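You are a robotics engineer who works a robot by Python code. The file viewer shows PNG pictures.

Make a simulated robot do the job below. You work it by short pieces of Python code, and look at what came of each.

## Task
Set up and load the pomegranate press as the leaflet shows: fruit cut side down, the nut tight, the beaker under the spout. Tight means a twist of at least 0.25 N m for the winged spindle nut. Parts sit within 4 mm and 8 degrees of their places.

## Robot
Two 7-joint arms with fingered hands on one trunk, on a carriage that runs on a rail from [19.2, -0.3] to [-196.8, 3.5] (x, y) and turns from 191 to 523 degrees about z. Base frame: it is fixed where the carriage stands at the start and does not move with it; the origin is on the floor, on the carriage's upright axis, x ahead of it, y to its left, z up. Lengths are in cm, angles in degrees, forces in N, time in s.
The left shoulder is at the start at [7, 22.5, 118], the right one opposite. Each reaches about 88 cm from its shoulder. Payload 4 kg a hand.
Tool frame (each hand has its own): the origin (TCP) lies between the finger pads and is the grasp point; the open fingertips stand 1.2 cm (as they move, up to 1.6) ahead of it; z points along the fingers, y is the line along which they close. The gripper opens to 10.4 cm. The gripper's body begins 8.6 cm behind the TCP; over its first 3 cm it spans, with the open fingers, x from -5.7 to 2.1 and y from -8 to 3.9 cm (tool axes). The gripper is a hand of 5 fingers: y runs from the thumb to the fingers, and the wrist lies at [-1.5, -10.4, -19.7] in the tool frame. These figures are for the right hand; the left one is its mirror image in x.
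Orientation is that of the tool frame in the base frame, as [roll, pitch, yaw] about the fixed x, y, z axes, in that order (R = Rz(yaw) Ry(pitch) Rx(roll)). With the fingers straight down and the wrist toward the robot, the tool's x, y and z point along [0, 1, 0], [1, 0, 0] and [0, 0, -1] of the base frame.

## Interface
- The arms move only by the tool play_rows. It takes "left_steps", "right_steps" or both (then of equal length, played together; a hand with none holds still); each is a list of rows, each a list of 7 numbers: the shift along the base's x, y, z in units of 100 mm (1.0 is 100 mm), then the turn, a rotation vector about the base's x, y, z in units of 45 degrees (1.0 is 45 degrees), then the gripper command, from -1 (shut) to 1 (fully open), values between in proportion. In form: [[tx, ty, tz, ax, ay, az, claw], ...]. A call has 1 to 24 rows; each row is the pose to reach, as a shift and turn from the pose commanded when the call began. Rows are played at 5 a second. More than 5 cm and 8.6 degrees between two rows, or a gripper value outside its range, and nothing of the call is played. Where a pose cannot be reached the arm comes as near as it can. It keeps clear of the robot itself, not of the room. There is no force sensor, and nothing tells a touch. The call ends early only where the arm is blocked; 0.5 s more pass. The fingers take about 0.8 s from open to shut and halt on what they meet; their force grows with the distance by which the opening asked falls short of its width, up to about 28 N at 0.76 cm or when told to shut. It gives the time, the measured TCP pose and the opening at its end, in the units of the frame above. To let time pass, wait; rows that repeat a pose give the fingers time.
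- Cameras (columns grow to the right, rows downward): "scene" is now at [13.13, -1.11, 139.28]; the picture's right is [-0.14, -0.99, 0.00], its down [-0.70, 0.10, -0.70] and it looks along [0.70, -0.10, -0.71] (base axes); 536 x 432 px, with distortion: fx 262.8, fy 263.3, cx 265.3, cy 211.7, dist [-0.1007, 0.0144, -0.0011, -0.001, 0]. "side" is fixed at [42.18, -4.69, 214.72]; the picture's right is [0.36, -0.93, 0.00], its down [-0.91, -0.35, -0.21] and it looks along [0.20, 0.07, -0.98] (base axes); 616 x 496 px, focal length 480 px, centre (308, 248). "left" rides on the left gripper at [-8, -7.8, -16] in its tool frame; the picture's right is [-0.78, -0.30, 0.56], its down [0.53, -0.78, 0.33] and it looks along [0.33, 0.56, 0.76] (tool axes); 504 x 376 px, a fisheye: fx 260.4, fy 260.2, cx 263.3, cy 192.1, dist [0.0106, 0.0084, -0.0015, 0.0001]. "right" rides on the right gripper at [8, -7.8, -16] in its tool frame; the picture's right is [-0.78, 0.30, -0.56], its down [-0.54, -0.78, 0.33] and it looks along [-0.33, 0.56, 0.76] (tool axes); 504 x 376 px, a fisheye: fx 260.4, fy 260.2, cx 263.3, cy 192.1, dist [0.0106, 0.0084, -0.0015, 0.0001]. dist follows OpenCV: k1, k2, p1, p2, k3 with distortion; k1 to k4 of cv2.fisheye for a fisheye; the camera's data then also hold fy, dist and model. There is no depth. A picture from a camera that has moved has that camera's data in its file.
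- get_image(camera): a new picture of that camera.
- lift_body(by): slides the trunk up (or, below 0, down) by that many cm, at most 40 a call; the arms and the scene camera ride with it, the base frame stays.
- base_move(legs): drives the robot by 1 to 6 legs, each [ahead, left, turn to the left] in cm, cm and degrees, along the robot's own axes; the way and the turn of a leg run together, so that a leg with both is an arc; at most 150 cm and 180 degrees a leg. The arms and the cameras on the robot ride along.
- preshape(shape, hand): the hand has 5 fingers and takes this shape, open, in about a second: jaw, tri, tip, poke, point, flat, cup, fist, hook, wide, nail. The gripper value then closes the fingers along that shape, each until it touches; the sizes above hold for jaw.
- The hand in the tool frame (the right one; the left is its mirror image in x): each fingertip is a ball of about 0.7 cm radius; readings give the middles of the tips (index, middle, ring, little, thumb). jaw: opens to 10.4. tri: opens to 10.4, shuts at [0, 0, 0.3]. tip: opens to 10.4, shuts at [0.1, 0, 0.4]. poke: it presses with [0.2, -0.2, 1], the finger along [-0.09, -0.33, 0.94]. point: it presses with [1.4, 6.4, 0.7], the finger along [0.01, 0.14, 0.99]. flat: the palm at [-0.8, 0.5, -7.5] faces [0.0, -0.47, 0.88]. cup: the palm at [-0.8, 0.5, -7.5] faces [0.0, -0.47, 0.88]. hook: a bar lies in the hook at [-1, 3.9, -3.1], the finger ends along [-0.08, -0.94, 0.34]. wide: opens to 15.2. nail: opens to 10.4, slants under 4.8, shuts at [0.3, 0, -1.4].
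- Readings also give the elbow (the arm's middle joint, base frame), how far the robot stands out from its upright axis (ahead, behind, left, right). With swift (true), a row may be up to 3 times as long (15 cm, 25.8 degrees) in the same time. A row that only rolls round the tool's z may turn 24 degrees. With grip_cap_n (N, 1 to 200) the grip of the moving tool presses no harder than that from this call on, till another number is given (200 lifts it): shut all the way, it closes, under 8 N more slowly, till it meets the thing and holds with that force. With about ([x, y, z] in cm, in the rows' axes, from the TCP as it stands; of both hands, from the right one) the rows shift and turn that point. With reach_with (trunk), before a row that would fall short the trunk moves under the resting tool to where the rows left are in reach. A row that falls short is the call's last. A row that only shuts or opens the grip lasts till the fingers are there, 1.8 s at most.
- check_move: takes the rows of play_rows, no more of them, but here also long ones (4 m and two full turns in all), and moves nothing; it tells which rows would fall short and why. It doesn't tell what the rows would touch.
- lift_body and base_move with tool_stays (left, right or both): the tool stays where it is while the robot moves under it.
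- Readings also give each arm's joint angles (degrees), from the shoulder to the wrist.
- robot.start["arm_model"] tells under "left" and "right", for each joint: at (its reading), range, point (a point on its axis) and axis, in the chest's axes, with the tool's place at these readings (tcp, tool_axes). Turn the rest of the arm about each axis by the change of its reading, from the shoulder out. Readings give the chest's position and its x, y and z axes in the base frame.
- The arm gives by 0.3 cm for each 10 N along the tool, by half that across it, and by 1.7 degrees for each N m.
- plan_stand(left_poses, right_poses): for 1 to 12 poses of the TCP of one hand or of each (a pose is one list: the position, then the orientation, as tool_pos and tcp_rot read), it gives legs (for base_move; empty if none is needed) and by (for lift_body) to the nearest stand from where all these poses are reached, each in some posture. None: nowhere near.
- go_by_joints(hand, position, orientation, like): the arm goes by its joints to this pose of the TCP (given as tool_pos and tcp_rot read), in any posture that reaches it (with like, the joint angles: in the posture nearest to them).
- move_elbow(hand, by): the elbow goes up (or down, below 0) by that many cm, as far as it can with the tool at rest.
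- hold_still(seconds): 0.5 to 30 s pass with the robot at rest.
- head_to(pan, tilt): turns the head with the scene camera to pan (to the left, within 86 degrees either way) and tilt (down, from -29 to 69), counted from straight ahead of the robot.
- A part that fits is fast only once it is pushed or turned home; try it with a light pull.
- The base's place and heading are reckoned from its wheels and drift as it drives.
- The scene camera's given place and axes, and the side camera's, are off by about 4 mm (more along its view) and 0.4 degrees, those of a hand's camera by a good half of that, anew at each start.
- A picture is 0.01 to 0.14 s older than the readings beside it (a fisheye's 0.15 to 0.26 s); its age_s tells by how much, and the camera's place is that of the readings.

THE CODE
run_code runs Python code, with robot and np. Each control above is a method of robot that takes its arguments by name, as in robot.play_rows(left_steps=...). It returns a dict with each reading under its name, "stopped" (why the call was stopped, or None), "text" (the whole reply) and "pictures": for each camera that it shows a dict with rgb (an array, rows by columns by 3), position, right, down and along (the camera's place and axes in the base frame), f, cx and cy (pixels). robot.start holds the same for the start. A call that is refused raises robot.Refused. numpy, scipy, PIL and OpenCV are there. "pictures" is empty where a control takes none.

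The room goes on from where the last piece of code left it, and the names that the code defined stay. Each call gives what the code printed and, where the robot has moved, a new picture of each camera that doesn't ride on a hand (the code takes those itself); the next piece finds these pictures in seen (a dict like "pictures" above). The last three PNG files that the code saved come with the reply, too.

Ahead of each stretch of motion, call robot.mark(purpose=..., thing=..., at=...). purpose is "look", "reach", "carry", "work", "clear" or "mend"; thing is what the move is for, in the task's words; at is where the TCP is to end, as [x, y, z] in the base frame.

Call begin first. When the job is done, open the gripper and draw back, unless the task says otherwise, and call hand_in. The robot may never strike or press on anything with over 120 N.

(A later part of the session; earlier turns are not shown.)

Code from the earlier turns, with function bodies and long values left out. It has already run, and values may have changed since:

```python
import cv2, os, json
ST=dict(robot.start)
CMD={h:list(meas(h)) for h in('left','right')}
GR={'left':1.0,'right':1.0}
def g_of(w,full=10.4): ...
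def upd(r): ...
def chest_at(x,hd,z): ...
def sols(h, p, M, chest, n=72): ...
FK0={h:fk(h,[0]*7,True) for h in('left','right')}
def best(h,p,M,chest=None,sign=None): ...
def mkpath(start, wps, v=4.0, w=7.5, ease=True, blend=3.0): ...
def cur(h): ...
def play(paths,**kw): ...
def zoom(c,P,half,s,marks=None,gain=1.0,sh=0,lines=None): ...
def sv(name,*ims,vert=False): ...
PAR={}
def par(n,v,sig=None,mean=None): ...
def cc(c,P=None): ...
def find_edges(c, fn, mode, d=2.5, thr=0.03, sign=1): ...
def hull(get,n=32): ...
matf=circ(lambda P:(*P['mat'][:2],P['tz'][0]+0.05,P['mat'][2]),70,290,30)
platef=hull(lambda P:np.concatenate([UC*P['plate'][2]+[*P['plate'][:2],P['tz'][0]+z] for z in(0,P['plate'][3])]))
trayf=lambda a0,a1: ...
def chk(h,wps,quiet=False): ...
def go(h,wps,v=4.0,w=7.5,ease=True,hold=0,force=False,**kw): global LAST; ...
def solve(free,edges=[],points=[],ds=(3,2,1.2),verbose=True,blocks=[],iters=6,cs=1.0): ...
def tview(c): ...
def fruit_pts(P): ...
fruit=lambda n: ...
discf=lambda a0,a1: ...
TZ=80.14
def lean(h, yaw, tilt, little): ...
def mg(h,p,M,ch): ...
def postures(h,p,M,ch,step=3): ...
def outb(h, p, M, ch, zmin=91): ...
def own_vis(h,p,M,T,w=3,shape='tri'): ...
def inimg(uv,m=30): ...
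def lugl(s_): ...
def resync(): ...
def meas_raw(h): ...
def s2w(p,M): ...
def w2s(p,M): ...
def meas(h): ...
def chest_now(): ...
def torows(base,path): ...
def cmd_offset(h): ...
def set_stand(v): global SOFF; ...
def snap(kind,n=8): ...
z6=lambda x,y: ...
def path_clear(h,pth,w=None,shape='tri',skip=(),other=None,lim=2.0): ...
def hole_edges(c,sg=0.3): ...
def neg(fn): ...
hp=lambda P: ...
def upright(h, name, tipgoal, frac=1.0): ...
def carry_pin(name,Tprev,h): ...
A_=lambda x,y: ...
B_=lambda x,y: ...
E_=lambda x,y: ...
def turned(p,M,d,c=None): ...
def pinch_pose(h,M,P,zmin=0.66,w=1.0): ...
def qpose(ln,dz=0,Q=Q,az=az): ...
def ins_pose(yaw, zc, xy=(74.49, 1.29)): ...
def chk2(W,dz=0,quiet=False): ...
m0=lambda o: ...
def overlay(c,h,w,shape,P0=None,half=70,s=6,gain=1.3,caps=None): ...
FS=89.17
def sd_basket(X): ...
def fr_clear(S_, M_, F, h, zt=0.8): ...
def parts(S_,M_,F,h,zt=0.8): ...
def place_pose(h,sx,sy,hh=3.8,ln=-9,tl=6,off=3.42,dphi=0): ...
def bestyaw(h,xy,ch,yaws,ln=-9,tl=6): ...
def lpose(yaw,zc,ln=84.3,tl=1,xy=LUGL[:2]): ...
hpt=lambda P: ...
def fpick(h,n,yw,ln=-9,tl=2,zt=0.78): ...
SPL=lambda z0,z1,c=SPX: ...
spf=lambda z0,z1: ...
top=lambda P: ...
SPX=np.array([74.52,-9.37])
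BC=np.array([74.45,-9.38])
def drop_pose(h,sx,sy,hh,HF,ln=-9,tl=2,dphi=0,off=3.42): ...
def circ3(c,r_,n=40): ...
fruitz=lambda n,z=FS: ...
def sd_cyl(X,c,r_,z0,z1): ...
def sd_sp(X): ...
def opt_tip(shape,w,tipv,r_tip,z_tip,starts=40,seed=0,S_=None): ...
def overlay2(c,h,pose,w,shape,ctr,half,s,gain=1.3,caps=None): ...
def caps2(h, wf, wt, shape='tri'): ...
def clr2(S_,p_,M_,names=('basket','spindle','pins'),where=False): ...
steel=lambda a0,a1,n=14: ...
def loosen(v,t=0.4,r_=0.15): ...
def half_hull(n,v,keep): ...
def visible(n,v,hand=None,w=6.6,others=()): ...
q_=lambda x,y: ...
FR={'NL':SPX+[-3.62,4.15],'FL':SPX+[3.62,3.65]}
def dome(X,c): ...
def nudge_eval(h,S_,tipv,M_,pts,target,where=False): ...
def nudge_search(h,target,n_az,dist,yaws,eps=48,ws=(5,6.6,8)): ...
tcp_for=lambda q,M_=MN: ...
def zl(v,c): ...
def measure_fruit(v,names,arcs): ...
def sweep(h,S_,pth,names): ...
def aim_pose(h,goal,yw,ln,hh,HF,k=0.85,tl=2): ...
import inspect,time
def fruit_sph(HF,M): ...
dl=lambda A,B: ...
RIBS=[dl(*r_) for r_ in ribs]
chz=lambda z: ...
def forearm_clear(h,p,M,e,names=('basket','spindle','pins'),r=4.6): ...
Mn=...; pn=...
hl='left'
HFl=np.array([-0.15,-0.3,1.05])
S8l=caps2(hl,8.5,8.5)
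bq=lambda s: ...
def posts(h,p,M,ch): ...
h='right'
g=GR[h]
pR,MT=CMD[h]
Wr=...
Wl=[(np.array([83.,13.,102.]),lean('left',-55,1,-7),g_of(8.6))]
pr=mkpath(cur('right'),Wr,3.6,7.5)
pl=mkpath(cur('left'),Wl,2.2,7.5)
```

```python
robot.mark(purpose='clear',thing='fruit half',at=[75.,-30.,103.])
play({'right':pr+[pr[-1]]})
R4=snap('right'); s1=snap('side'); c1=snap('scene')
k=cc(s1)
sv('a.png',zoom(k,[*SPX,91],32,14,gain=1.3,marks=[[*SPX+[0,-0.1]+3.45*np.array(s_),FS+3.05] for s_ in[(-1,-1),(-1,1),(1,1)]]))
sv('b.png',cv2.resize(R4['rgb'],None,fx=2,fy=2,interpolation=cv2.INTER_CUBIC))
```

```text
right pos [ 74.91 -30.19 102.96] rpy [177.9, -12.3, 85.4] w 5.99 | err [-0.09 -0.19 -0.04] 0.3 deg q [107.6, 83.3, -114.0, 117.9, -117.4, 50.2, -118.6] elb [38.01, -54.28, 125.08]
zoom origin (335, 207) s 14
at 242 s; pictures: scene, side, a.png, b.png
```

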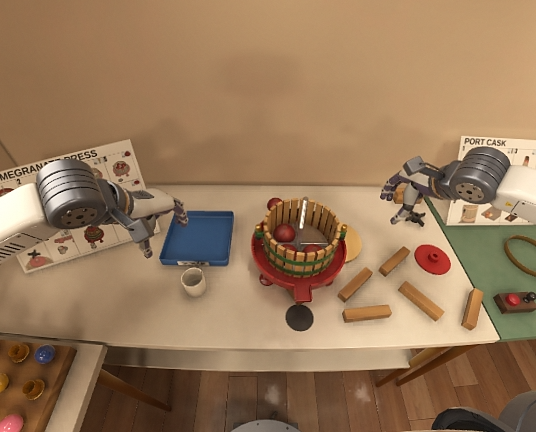

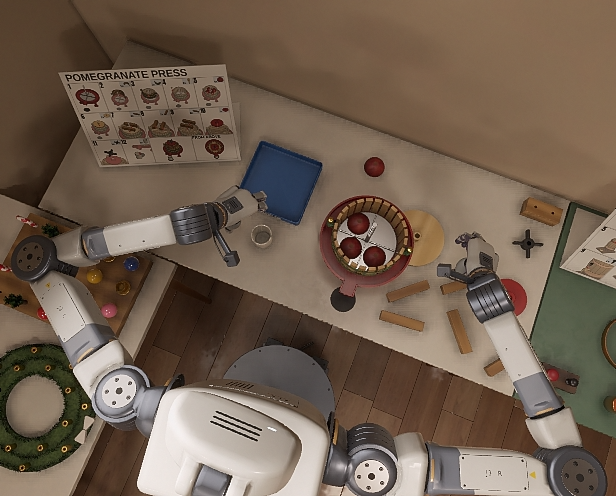

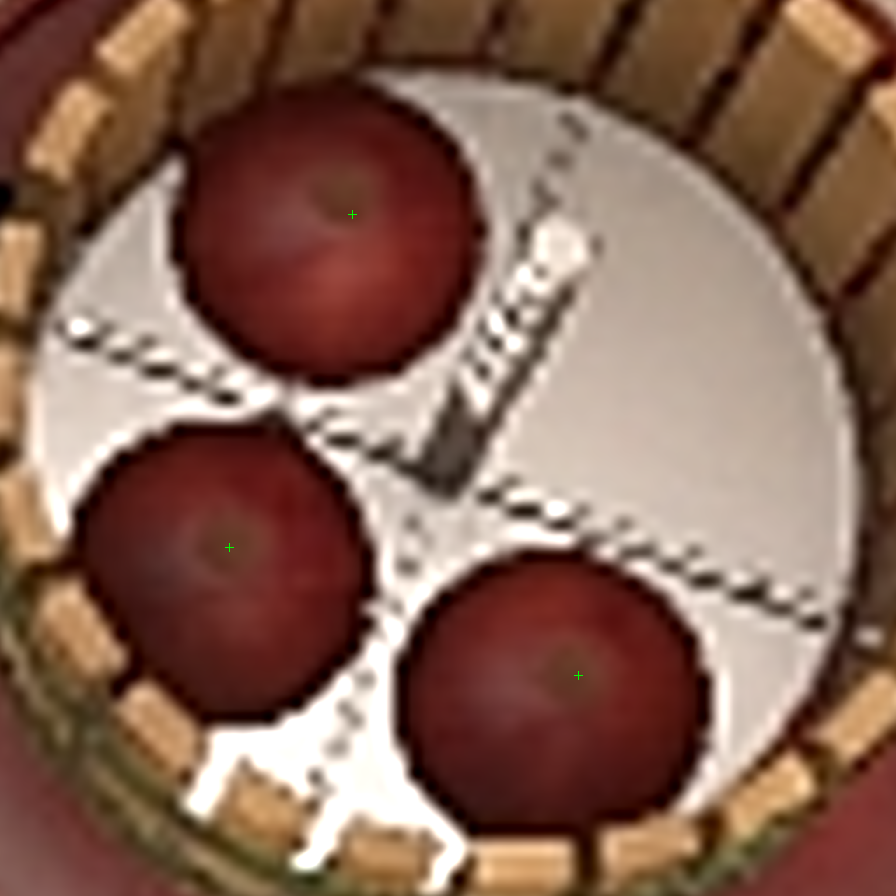

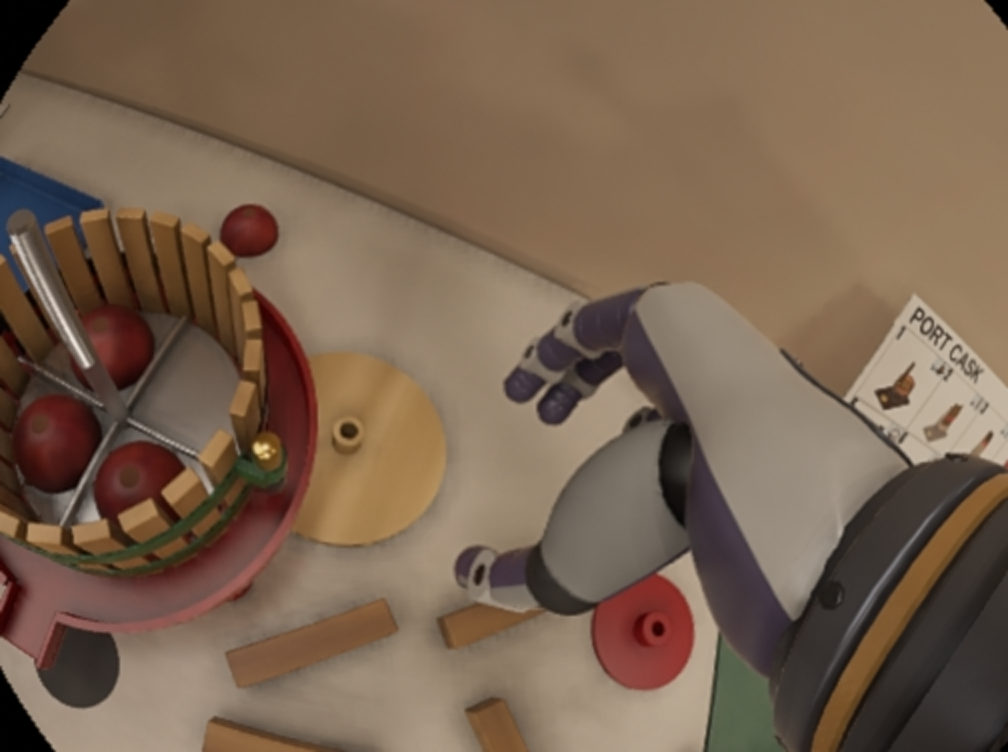

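```python
FR['NR']=SPX+[-3.42,-3.35]
h='left'
pP,MP=fpick(h,'fA',-68,-8,2)
robot.mark(purpose='reach',thing='fruit half',at=[float(x) for x in pP])
go(h,Wl,3.0,7.5)
r_=upd(robot.base_move(legs=[[0,0,-32]],tool_stays='left'))
print(r_['text'][:1500])
```

```text
left pos [ 82.91  13.06 101.93] rpy [179.1, -7.0, 35.3] w 8.57 | err [-0.09  0.06 -0.07] 0.2 deg q [74.5, 27.2, -69.8, 78.8, 77.6, -61.3, -17.3] elb [50.92, 40.1, 116.85]
time: 249.4
left_tool_pos: [83.08, 12.59, 101.93]
left_tcp_rot: [178.6, -7.1, 34.4]
left_gripper_width: 8.57
left_shape: tri
left_fingertips: [[-0.84, 4.97, 0.37], [0.92, 5.0, 0.42], [2.55, -0.65, -5.52], [3.57, -0.8, -6.24], [-0.04, -5.09, 0.3]]
left_joint angles: [60.2, 81.5, -62.5, 107.9, 82.1, -50.6, -6.2]
left_elbow: [54.58, 44.54, 121.99]
right_tool_pos: [50.04, -55.77, 103.01]
right_tcp_rot: [178.0, -12.2, 52.9]
right_gripper_width: 5.99
right_shape: tri
right_fingertips: [[0.82, 3.74, 0.38], [-0.89, 3.71, 0.42], [-2.54, -0.73, -5.4], [-3.66, -0.77, -6.27], [-0.01, -3.81, 0.31]]
right_joint angles: [107.4, 83.3, -114.2, 117.9, -117.8, 49.9, -118.3]
right_elbow: [6.2, -56.42, 125.5]
trunk travel left (down, up): [-74.1, 19.9]
robot x, y, heading: [18.64, -0.44, -25.2]
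stands out: [59.9, 221.5, 62.5, 109.2]
chest position: [18.51, -0.29, 124.57]
chest axes: [[0.904, -0.4275, 0.0001], [0.4275, 0.904, 0.0001], [-0.0001, 0.0, 1.0]]
head pan, tilt: [-7.8, 45.3]
at 249 s; pictures: scene, side
```

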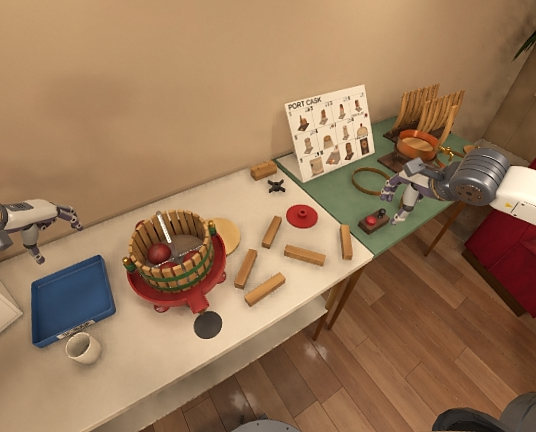

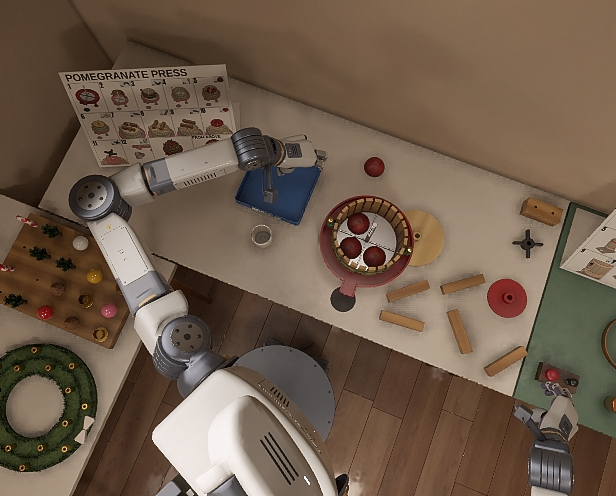

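```python
STAND=5; par('stand5',PAR['stand4'],[.3,.3,.6]); resync()
c2_=snap('scene'); L5=snap('left'); s2=snap('side'); R5=snap('right')
print([n for n in PAR if not n.startswith('v_')])
for f_ in (matf,platef,discf,trayf):
    print(f_)
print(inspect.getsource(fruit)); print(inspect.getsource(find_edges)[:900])
sv('a.png',cv2.resize(L5['rgb'],None,fx=2,fy=2,interpolation=cv2.INTER_CUBIC))
```

```text
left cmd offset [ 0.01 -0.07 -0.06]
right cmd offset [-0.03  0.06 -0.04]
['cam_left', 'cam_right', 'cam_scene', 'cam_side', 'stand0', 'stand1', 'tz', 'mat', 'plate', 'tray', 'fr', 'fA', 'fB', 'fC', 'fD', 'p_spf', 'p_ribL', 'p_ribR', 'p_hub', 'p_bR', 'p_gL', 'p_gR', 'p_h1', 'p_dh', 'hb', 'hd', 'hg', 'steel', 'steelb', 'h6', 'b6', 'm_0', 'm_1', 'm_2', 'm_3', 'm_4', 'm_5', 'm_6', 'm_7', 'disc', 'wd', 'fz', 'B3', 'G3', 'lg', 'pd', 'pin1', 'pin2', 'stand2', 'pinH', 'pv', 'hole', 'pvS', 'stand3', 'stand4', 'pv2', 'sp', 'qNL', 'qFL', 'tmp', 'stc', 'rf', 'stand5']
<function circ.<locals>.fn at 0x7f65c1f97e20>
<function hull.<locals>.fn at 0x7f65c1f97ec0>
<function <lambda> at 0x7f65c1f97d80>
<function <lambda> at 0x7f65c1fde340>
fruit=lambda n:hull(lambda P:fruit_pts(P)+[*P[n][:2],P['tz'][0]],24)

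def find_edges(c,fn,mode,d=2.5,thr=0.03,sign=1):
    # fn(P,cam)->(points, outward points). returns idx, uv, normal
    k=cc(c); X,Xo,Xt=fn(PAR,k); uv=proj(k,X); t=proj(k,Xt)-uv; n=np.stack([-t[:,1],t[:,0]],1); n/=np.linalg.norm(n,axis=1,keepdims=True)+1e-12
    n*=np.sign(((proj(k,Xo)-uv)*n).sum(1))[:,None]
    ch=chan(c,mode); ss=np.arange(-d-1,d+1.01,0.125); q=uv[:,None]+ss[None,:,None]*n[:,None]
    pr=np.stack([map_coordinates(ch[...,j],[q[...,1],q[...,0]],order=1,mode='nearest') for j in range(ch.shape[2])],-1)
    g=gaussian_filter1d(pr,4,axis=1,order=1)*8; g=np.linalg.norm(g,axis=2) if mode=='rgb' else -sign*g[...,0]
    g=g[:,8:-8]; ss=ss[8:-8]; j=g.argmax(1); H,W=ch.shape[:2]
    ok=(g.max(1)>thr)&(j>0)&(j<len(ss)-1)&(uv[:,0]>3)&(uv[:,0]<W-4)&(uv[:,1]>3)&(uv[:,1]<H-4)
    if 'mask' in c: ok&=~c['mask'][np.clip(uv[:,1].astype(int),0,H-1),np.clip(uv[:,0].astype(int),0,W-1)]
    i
at 249 s; pictures: scene, side, a.png
```

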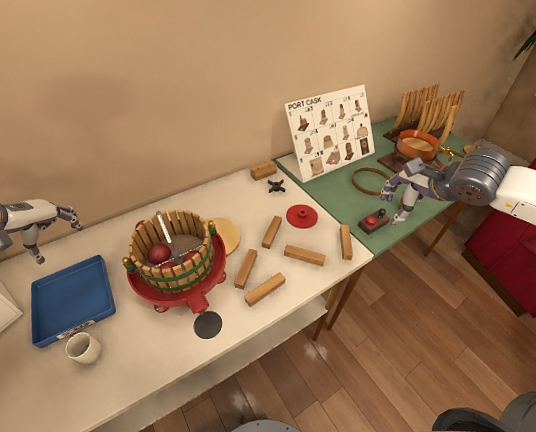

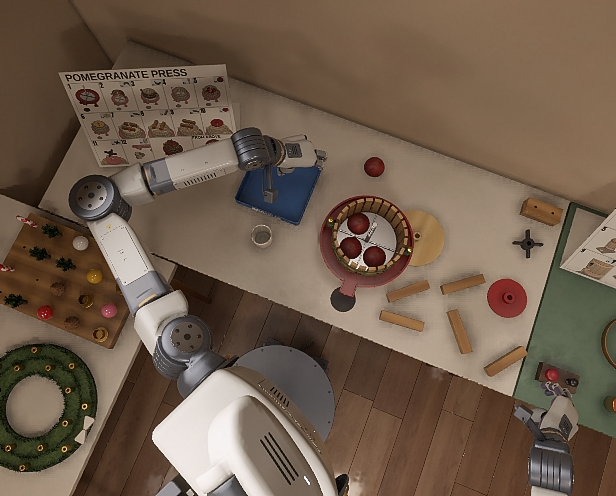

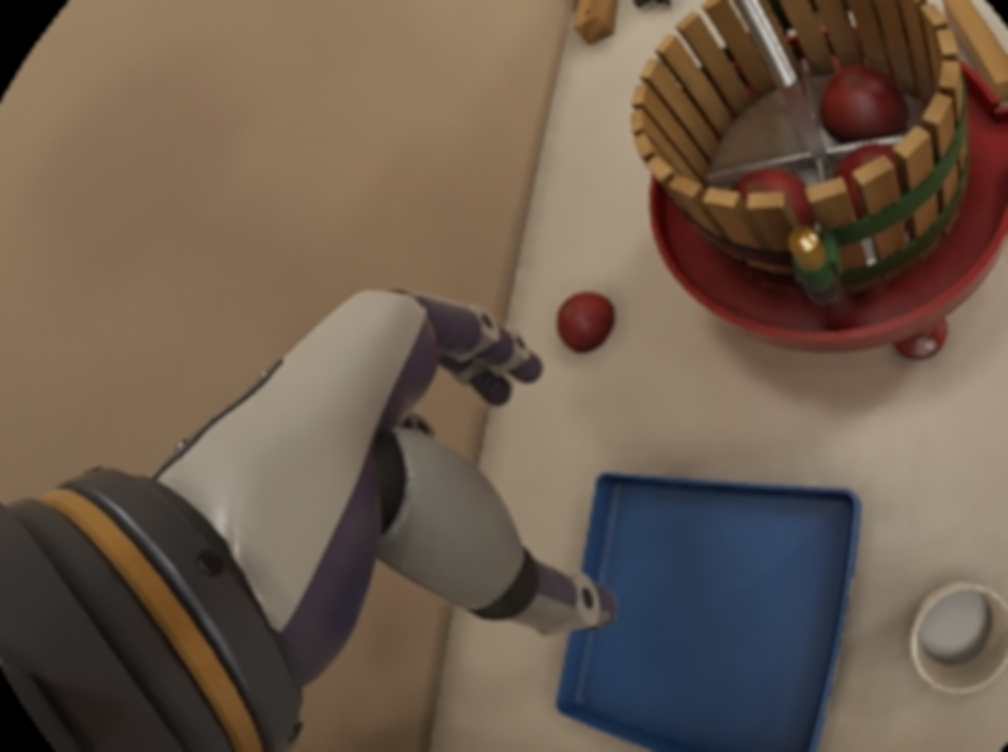

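```python
print(PAR['tray'],PAR['disc'],PAR['plate'],PAR['mat'],PAR['fr'])
E=[(c2_,matf,'dark'),(c2_,platef,'red'),(L5,fruit('fA'),'red'),(R5,platef,'red'),(R5,matf,'dark')]
solve(['stand5']+['v_'+v['name'] for v in(c2_,L5,R5)],E,ds=(4,2.5,1.5))
k=cc(L5)
im=zoom(k,(380,100),(124,100),4,gain=1.2,lines=[*RIBS,circ3([*BC,98.06],8.52),circ3([*SPX,96.6],0.5),circ3([*PAR['fA'],TZ],2.9),circ3([*SPX,90.24],12.6)])
k=cc(c2_)
im2=zoom(k,(215,255),(130,90),4,gain=1.1,lines=[circ3([*BC,98.06],8.52),circ3([*SPX,106.33],0.5),circ3([*SPX,90.24],12.6),circ3([*PAR['mat'][:2],TZ],3.54),circ3([*PAR['plate'][:2],TZ+.35],5.4)])
sv('a.png',im); sv('b.png',im2)
```

```text
[74.45 -9.31 12.59 90.24] [ 82.61 -22.45   8.09   1.34] [ 75.38 -52.     5.4    0.33] [58.72 -9.07  3.54] [2.87 2.78 0.24]
stand5 [-0.02 -0.05  0.  ] +- [0.07 0.09 0.08]
edges Sc179:30/0.12 Sc179:32/0.12 Le180:24/0.37 Ri182:32/0.13 Ri182:0/0.00
zoom origin (256, 0) s 4
zoom origin (85, 165) s 4
at 249 s; pictures: a.png, b.png
```

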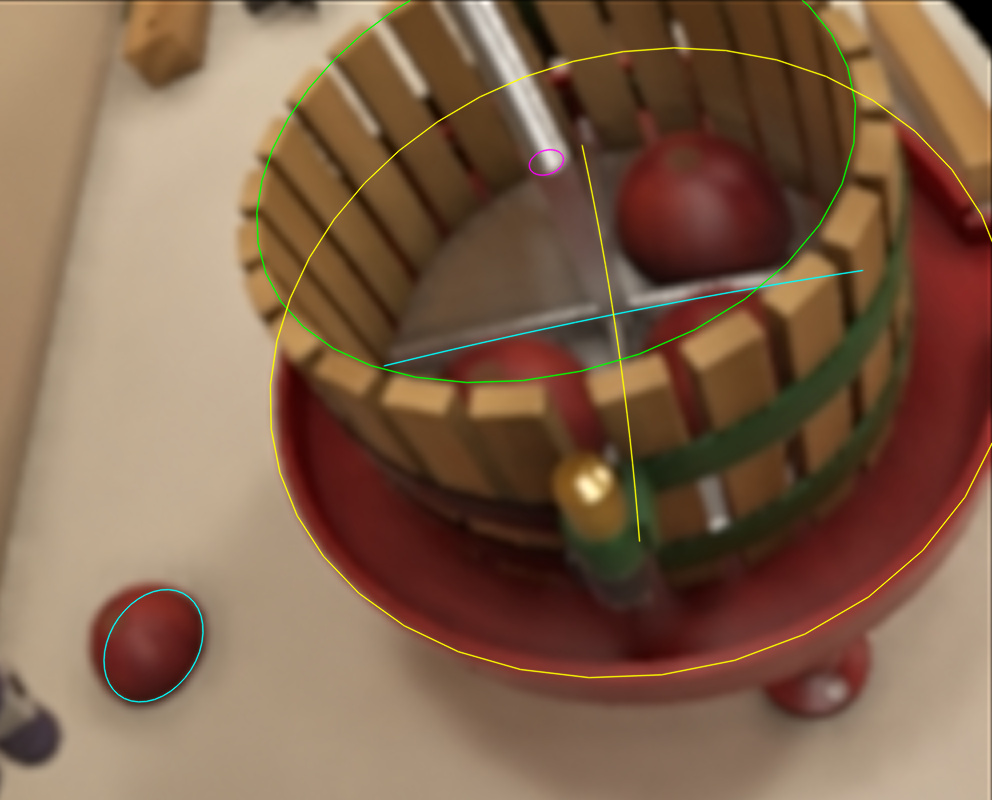

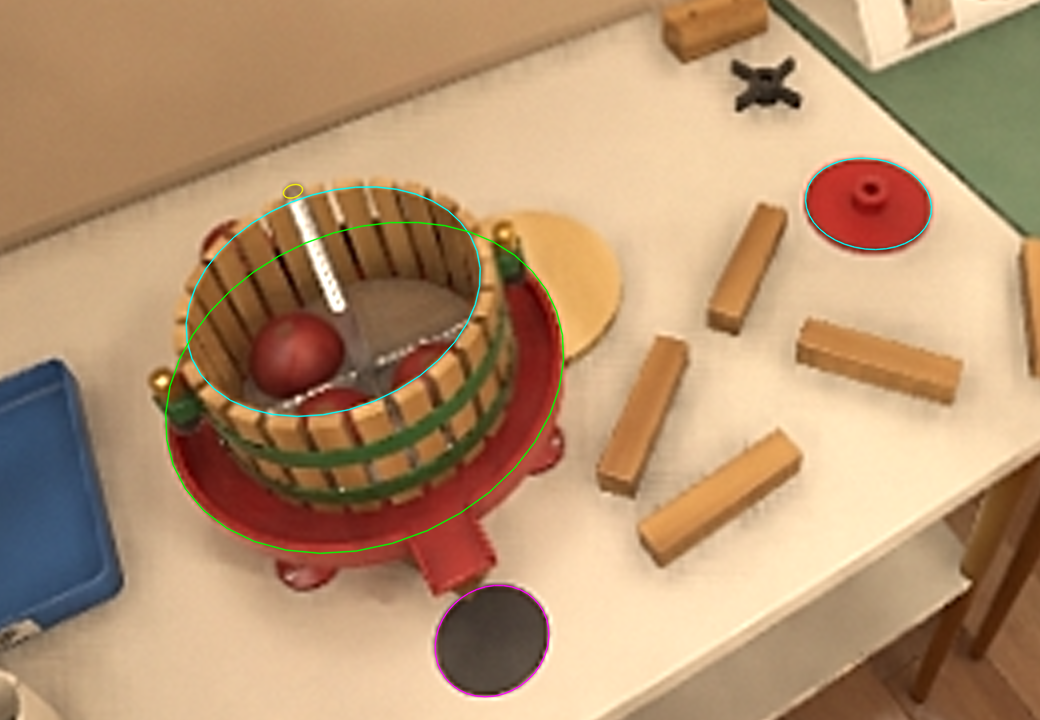

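```python
set_stand(PAR['stand5'])
h='left'; g=g_of(8.6)
W=[(np.array([95.5,3.0,96.5]),lean(h,-65,2,-8),g),(pP+[0,0,5.5],MP,g,3.0)]
pth=mkpath(cur(h),W,3.6,7.5); print(sweep(h,caps2(h,8.6,8.6),pth,['basket','spindle','pins','tray','wall','fA']),[m0(outb(h,x[0],x[1],chest_now())) for x in pth], outb(h,pP,MP,chest_now()))
assert chk(h,W+[(pP,MP,g)])
go(h,W,3.6,7.5,hold=1)
L6=snap('left'); par('fA2',PAR['fA'],[.5,.5])
solve(['fA2'],[(L6,fruit('fA2'),'red')],ds=(4,2.5,1.5))
k=cc(L6); sv('a.png',zoom(k,[*PAR['fA'],TZ+2],(150,110),3,gain=1.2,lines=[fruit('fA2')(PAR,k)[0]]))
print(L6['tips'].round(2))
```

```text
{'basket': 4.82, 'spindle': 12.01, 'pins': 9.63, 'tray': 9.52, 'wall': 6.75, 'fA': 4.27} [39, 45, 53, 61, 67, 64, 59, 52, 44, 39] (27, [53, 14, -3, 29, 43, -57, -68], [63, 13, 106])
every row is in reach
left pos [98.85 -4.33 86.6 ] rpy [178.0, -7.8, 22.1] w 8.57 | err [-0.09  0.17 -0.18] 0.3 deg q [62.8, 31.9, -61.8, 41.8, 88.4, -47.2, -49.8] elb [65.64, 20.46, 111.71]
fA2 [98.72 -4.67] +- [0.02 0.02]
edges Le183:24/0.16
zoom origin (152, 135) s 3
[[-0.84  4.97  0.37]
 [ 0.92  5.    0.42]
 [ 2.55 -0.65 -5.52]
 [ 3.57 -0.8  -6.24]
 [-0.04 -5.09  0.3 ]]
at 252 s; pictures: scene, side, a.png
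```

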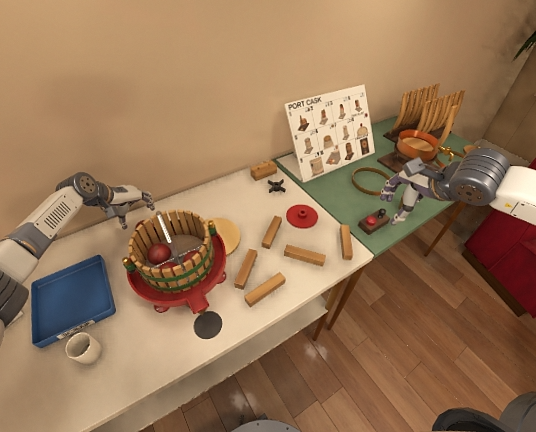

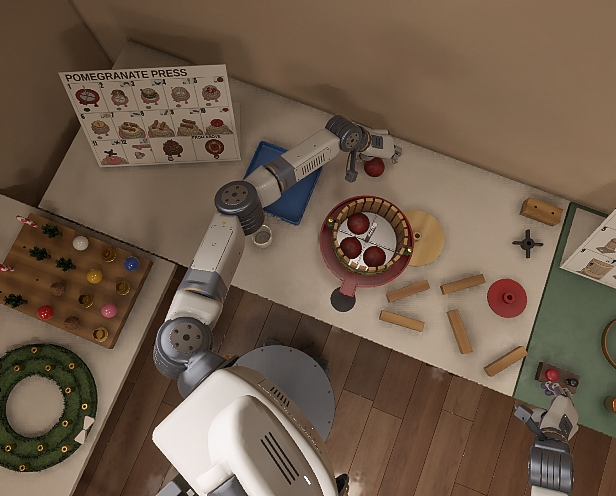

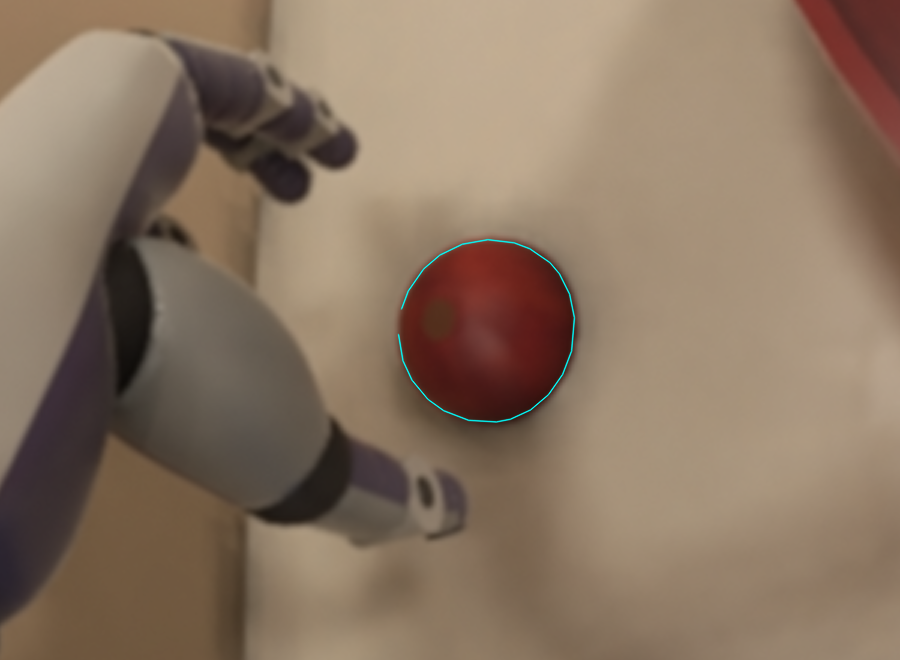

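```python
PAR['fA2']=np.array([98.78,-4.65])
pP,MP=fpick(h,'fA2',-68,-8,2); pP=pP+[0.05,-0.08,0.15]
go(h,[(pP,MP,g_of(7.8),1.8)],hold=1)
L7=snap('left'); par('fA3',[98.78,-4.65,0],[.5,.5,.5])
f3=hull(lambda P:fruit_pts(P)+[*P['fA3'][:2],TZ+P['fA3'][2]],32)
solve(['fA3'],[(L6,f3,'red'),(L7,f3,'red')],ds=(3,2,1.5))
k=cc(L7); p,M=meas(h); Tp=L7['tips']@M.T+p; print((Tp-[0,0,TZ]).round(2))
sv('a.png',zoom(k,[*PAR['fA'],TZ+2],(110,100),4,gain=1.3,lines=[f3(PAR,k)[0]],marks=np.array([[*t_[:2],TZ] for t_ in Tp[[0,1,4]]])))
```

```text
left pos [98.78 -4.71 81.34] rpy [177.8, -7.9, 22.2] w 7.75 | err [-0.    0.03 -0.09] 0.2 deg q [60.1, 25.4, -58.3, 29.7, 91.1, -44.0, -60.5] elb [65.11, 17.2, 109.56]
fA3 [98.74 -4.67 -0.03] +- [0.04 0.02 0.07]
edges Le183:32/0.17 Le184:6/1.04
[[ 99.79  -9.25   0.88]
 [101.31  -8.61   1.13]
 [100.1   -3.24   6.99]
 [101.02  -2.72   7.76]
 [ 97.    -0.3    0.79]]
zoom origin (151, 141) s 4
at 253 s; pictures: scene, side, a.png
```

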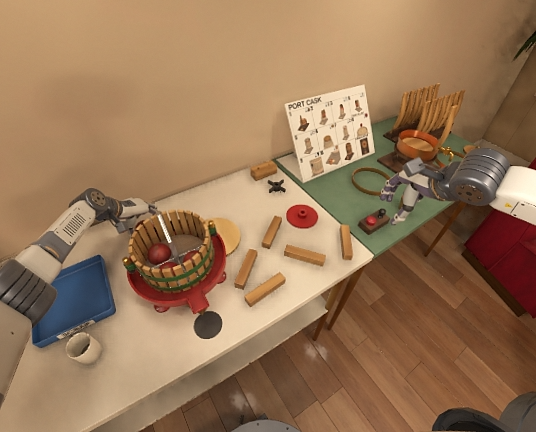

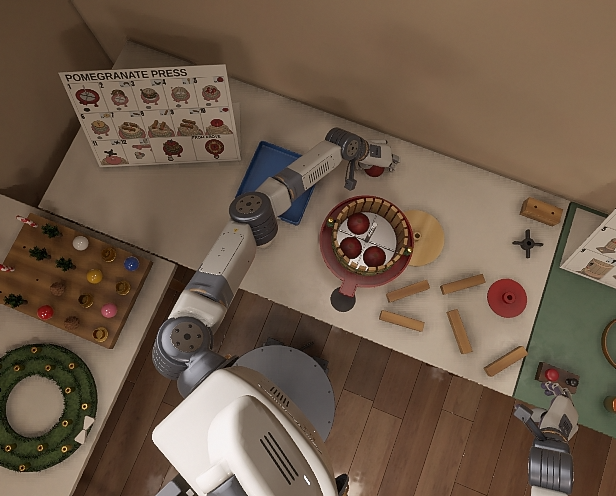

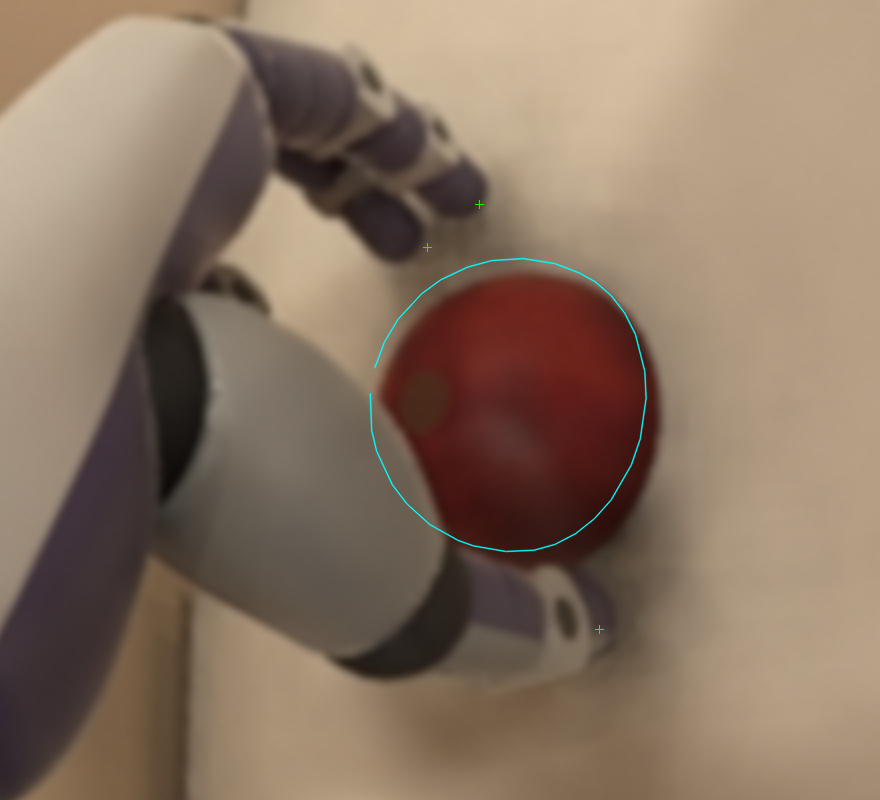

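```python
L7=snap('left'); print(L7.get('age_s'))
solve(['fA3'],[(L7,f3,'red')],ds=(6,4,2,1.5))
k=cc(L7); p,M=meas(h); print(p, M.T@(np.array([*PAR['fA3'][:2],TZ+PAR['fA3'][2]])-p))
sv('a.png',zoom(k,[*PAR['fA'],TZ+2],(110,100),4,gain=1.3,lines=[f3(PAR,k)[0]],marks=np.array([[*t_[:2],TZ] for t_ in Tp[[0,1,4]]])))
```

```text
0.24
fA3 [98.62 -4.35 -0.18] +- [0.06 0.04 0.09]
edges Le185:23/0.15
[98.78 -4.71 81.34] [-0.2  -0.45  1.35]
zoom origin (151, 141) s 4
at 253 s; pictures: a.png
```

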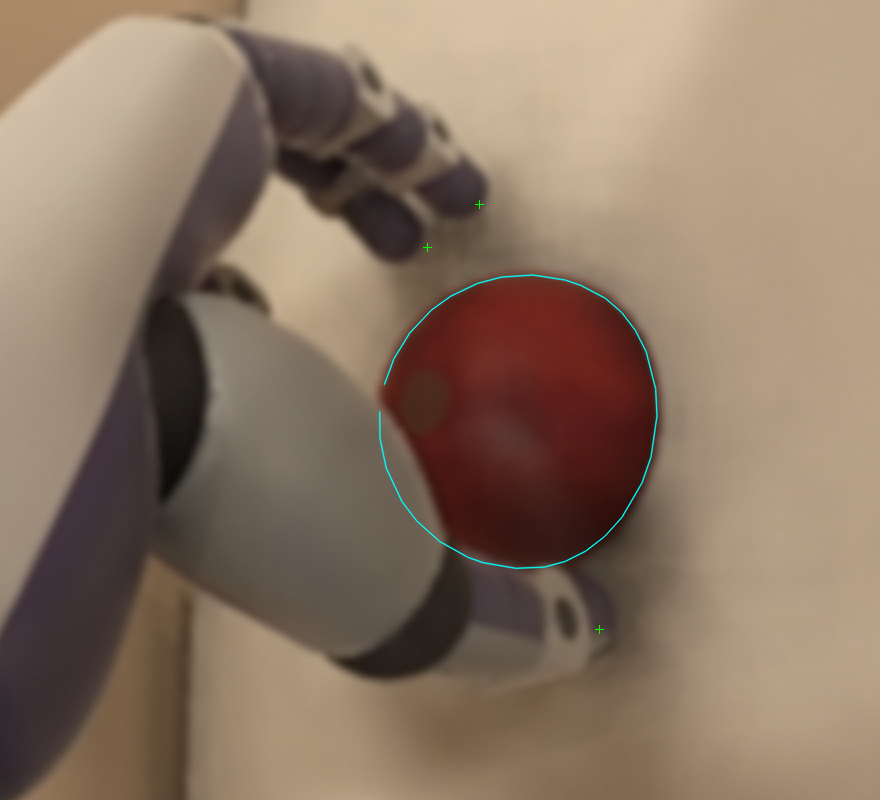

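```python
pG=CMD[h][0]+[-0.1,0.3,-0.2]
play({h:[(pG,MP,g_of(7.2)),(pG,MP,g_of(6.8))]},grip_cap_n=4)
play({h:[(pG,MP,-1)]},grip_cap_n=4)
print(np.array(ST['left_fingertips']).round(2))
pT4,MT4=aim_pose(h,(3.45,-3.45),-138,-6.5,4.0,np.array([-0.15,-0.2,1.1]))
robot.mark(purpose='carry',thing='fruit half',at=[float(x) for x in pT4])
go(h,[(pG+[0,0,3.2],MP,-1,1.4)],hold=1)
L8=snap('left'); p,M=meas(h); print(L8['tips'].round(2))
par('fA4',p+M@np.array([-0.1,-0.2,1.15]),[.6,.6,.3]); f4=hull(lambda P:fruit_pts(P)+P['fA4'],32)
solve(['fA4'],[(L8,f4,'red')],ds=(6,4,2,1.5)); HF4=M.T@(PAR['fA4']-p); print(HF4)
k=cc(L8); sv('a.png',zoom(k,p,(110,100),4,gain=1.3,lines=[f4(PAR,k)[0]]))
```

```text
left pos [98.7  -4.6  81.32] rpy [177.9, -7.9, 22.3] w 6.7 | err [ 0.02 -0.16  0.09] 0.1 deg q [59.9, 25.8, -58.4, 30.3, 90.9, -44.1, -60.3] elb [65.32, 17.27, 109.73]
left pos [98.76 -4.47 81.23] rpy [178.3, -8.1, 22.1] w 5.21 | err [ 0.08 -0.03  0.  ] 0.4 deg q [59.9, 25.9, -58.5, 30.4, 90.7, -44.2, -60.0] elb [64.82, 17.08, 109.76]
[[-0.94  3.11  0.42]
 [ 0.83  3.16  0.4 ]
 [ 2.43 -0.75 -6.06]
 [ 3.62 -0.8  -6.61]
 [ 0.   -3.65  0.33]]
left pos [98.74 -4.44 84.51] rpy [178.2, -8.0, 22.2] w 5.17 | err [ 0.06 -0.    0.08] 0.2 deg q [62.0, 30.1, -62.8, 38.1, 90.8, -45.2, -53.2] elb [65.69, 19.48, 111.27]
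[[-0.94  3.11  0.42]
 [ 0.83  3.16  0.4 ]
 [ 2.53 -0.53 -6.25]
 [ 3.66 -0.59 -6.86]
 [ 0.   -3.65  0.33]]
fA4 [98.39 -4.08 83.76] +- [0.06 0.04 0.09]
edges Le186:20/0.19
[-0.3  -0.49  0.71]
zoom origin (162, 139) s 4
at 257 s; pictures: scene, side, a.png
```

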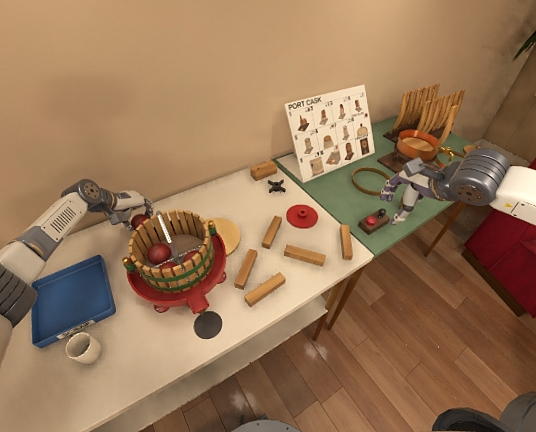

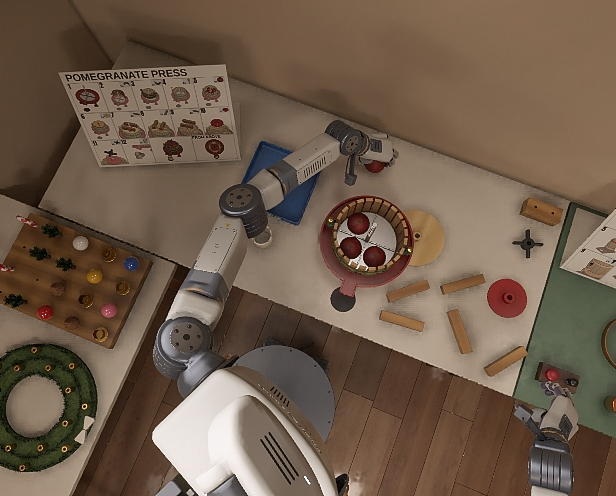

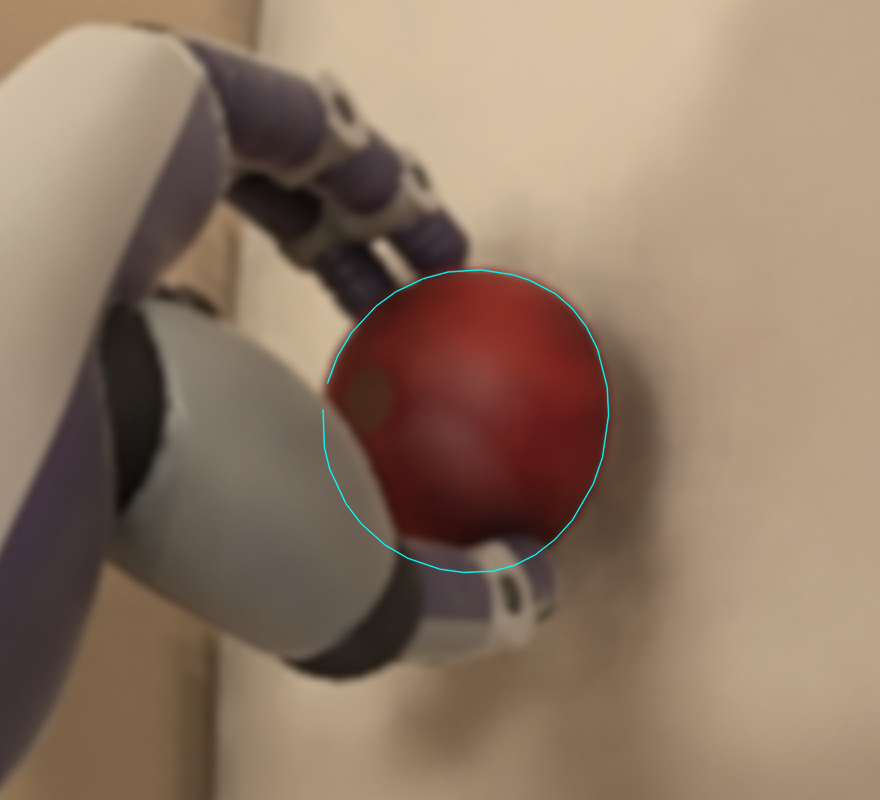

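```python
HF4=np.array([-0.1,-0.25,1.15])
for yw in(-135,-140,-146):
  for ln in(-5.5,-7):
    p,M=aim_pose(h,(3.45,-3.45),yw,ln,4.0,HF4); print(yw,ln,clr2(caps2(h,6.8,6.8),p,M),m0(outb(h,p,M,chest_now())))
pT4,MT4=aim_pose(h,(3.45,-3.45),-140,-6.5,4.0,HF4)
FSP=fruit_sph(HF4,MP)
W=[(np.array([96.5,-5.0,94.0]),lean(h,-85,2,-8),-1),(np.array([90.5,-8.5,101.8]),lean(h,-108,2,-7),-1),(np.array([82.5,-12.3,102.2]),lean(h,-130,2,-6.5),-1),(pT4+[0.2,-0.2,6.8],MT4,-1,2.6)]
pth=mkpath(cur(h),W,3.4,7.0)
print(len(pth),sweep(h,caps2(h,5,6),pth,['basket','tray','spindle','pins','wall']),sweep(h,FSP,pth,['basket','tray','spindle']),[m0(outb(h,x[0],x[1],chest_now())) for x in pth])
assert chk(h,W+[(pT4,MT4,-1)])
go(h,W,3.4,7.0,hold=1)
L9=snap('left'); k=cc(L9); p,M=meas(h); print(L9['tips'].round(2))
im=zoom(k,[*SPX+[1,-1],FS+3],(120,100),4.5,gain=1.4,lines=[*RIBS,circ3([*SPX,96.6],0.5),circ3(p+M@HF4,2.9),circ3([*BC,98.06],8.52),circ3([*SPX,106.33],0.5)])
sv('a.png',im)
```

```text
-135 -5.5 {'basket': 0.33, 'spindle': 0.75, 'pins': 2.03} 43
-135 -7 {'basket': 0.49, 'spindle': 0.49, 'pins': 2.12} 45
-140 -5.5 {'basket': 0.34, 'spindle': 0.75, 'pins': 2.39} 40
-140 -7 {'basket': 0.5, 'spindle': 0.49, 'pins': 2.49} 41
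-146 -5.5 {'basket': 0.36, 'spindle': 0.69, 'pins': 2.87} 37
-146 -7 {'basket': 0.52, 'spindle': 0.44, 'pins': 2.96} 38
13 {'basket': 2.49, 'tray': 8.15, 'spindle': 2.27, 'pins': 5.11, 'wall': 7.35} {'basket': 2.16, 'tray': 7.27, 'spindle': 1.09} [39, 43, 45, 47, 49, 49, 45, 43, 41, 39, 38, 37, 37]
every row is in reach
left pos [ 77.6  -12.32 101.3 ] rpy [178.2, -6.2, -49.9] w 5.16 | err [-0.17  0.18  0.17] 0.4 deg q [69.9, 33.6, -61.0, 72.0, 106.0, -88.9, -81.3] elb [66.95, 20.87, 115.41]
[[-0.94  3.11  0.42]
 [ 0.9   3.09  0.37]
 [ 2.53 -0.53 -6.25]
 [ 3.66 -0.59 -6.86]
 [ 0.   -3.65  0.33]]
zoom origin (227, 136) s 4.5
at 260 s; pictures: scene, side, a.png
```

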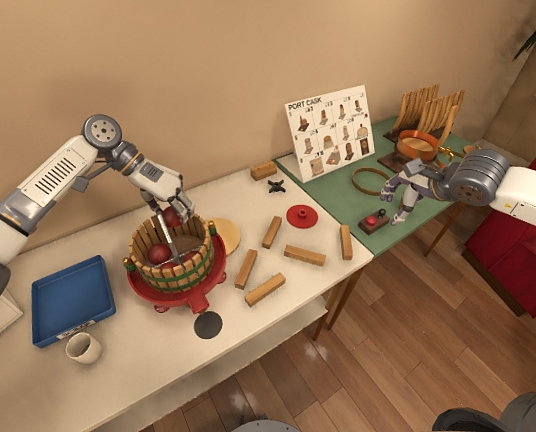

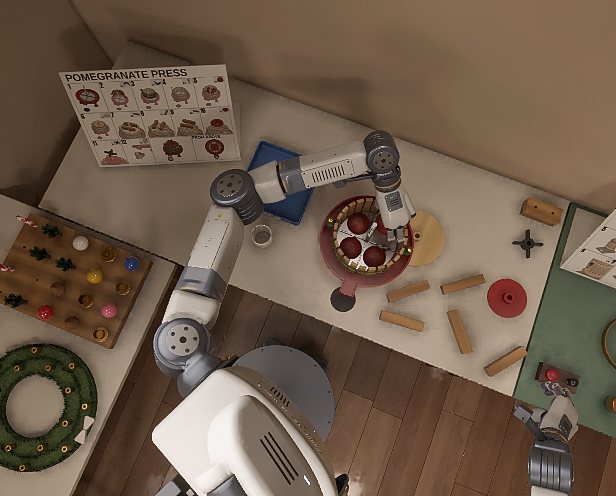

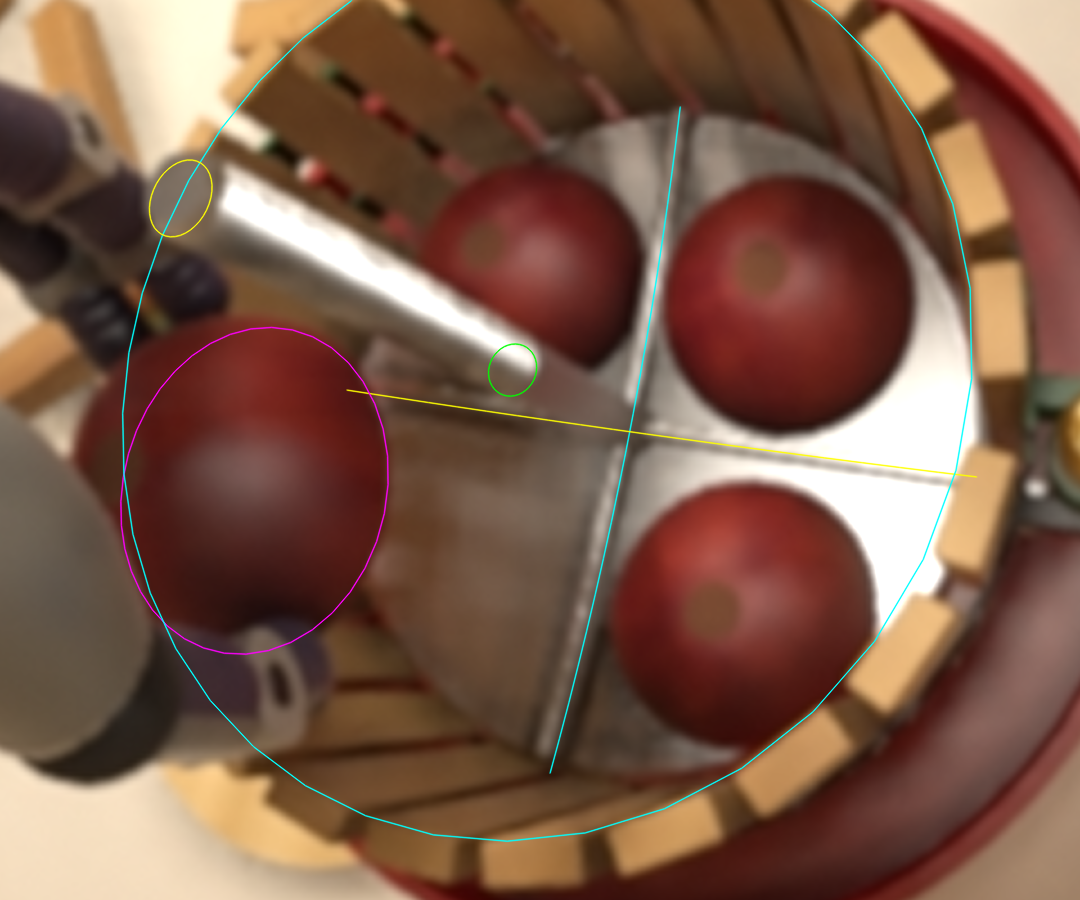

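```python
o=np.array([0.15,-0.17,-0.05])
go(h,[(pT4+o+[0.05,-0.05,3.0],MT4,-1,2.2),(pT4+o,MT4,-1,1.4)],hold=1)
L10=snap('left'); k=cc(L10); p,M=meas(h)
print(L10['tips'].round(2), (p+M@HF4-[*SPX,FS]).round(2), (pT4+MT4@HF4-[*SPX,FS]).round(2))
print(clr2(caps2(h,6.8,6.8),p,M,where=True))
im=zoom(k,[*SPX+[1,-1],FS+3],(130,105),4,gain=1.5,lines=[*RIBS,circ3([*SPX,96.6],0.5),circ3(p+M@HF4,2.9),circ3([*BC,98.06],8.52),circ3([*SPX,106.33],0.5)])
sv('a.png',im)
```

```text
left pos [ 77.73 -12.42  94.33] rpy [178.3, -6.6, -49.7] w 5.16 | err [0.01 0.05 0.05] 0.3 deg q [63.7, 32.3, -61.6, 68.7, 102.7, -84.4, -87.3] elb [65.95, 20.84, 112.4]
[[-0.94  3.11  0.42]
 [ 0.9   3.09  0.37]
 [ 2.53 -0.53 -6.25]
 [ 3.66 -0.59 -6.86]
 [ 0.   -3.65  0.33]] [ 3.39 -2.94  4.  ] [ 3.23 -2.82  4.  ]
{'basket': (0.36, [4.2, 0.3, -4.4]), 'spindle': (0.76, [-0.5, 0.4, -9.1]), 'pins': (2.3, [1.0, 5.5, -3.3])}
zoom origin (184, 114) s 4
at 262 s; pictures: scene, side, a.png
```

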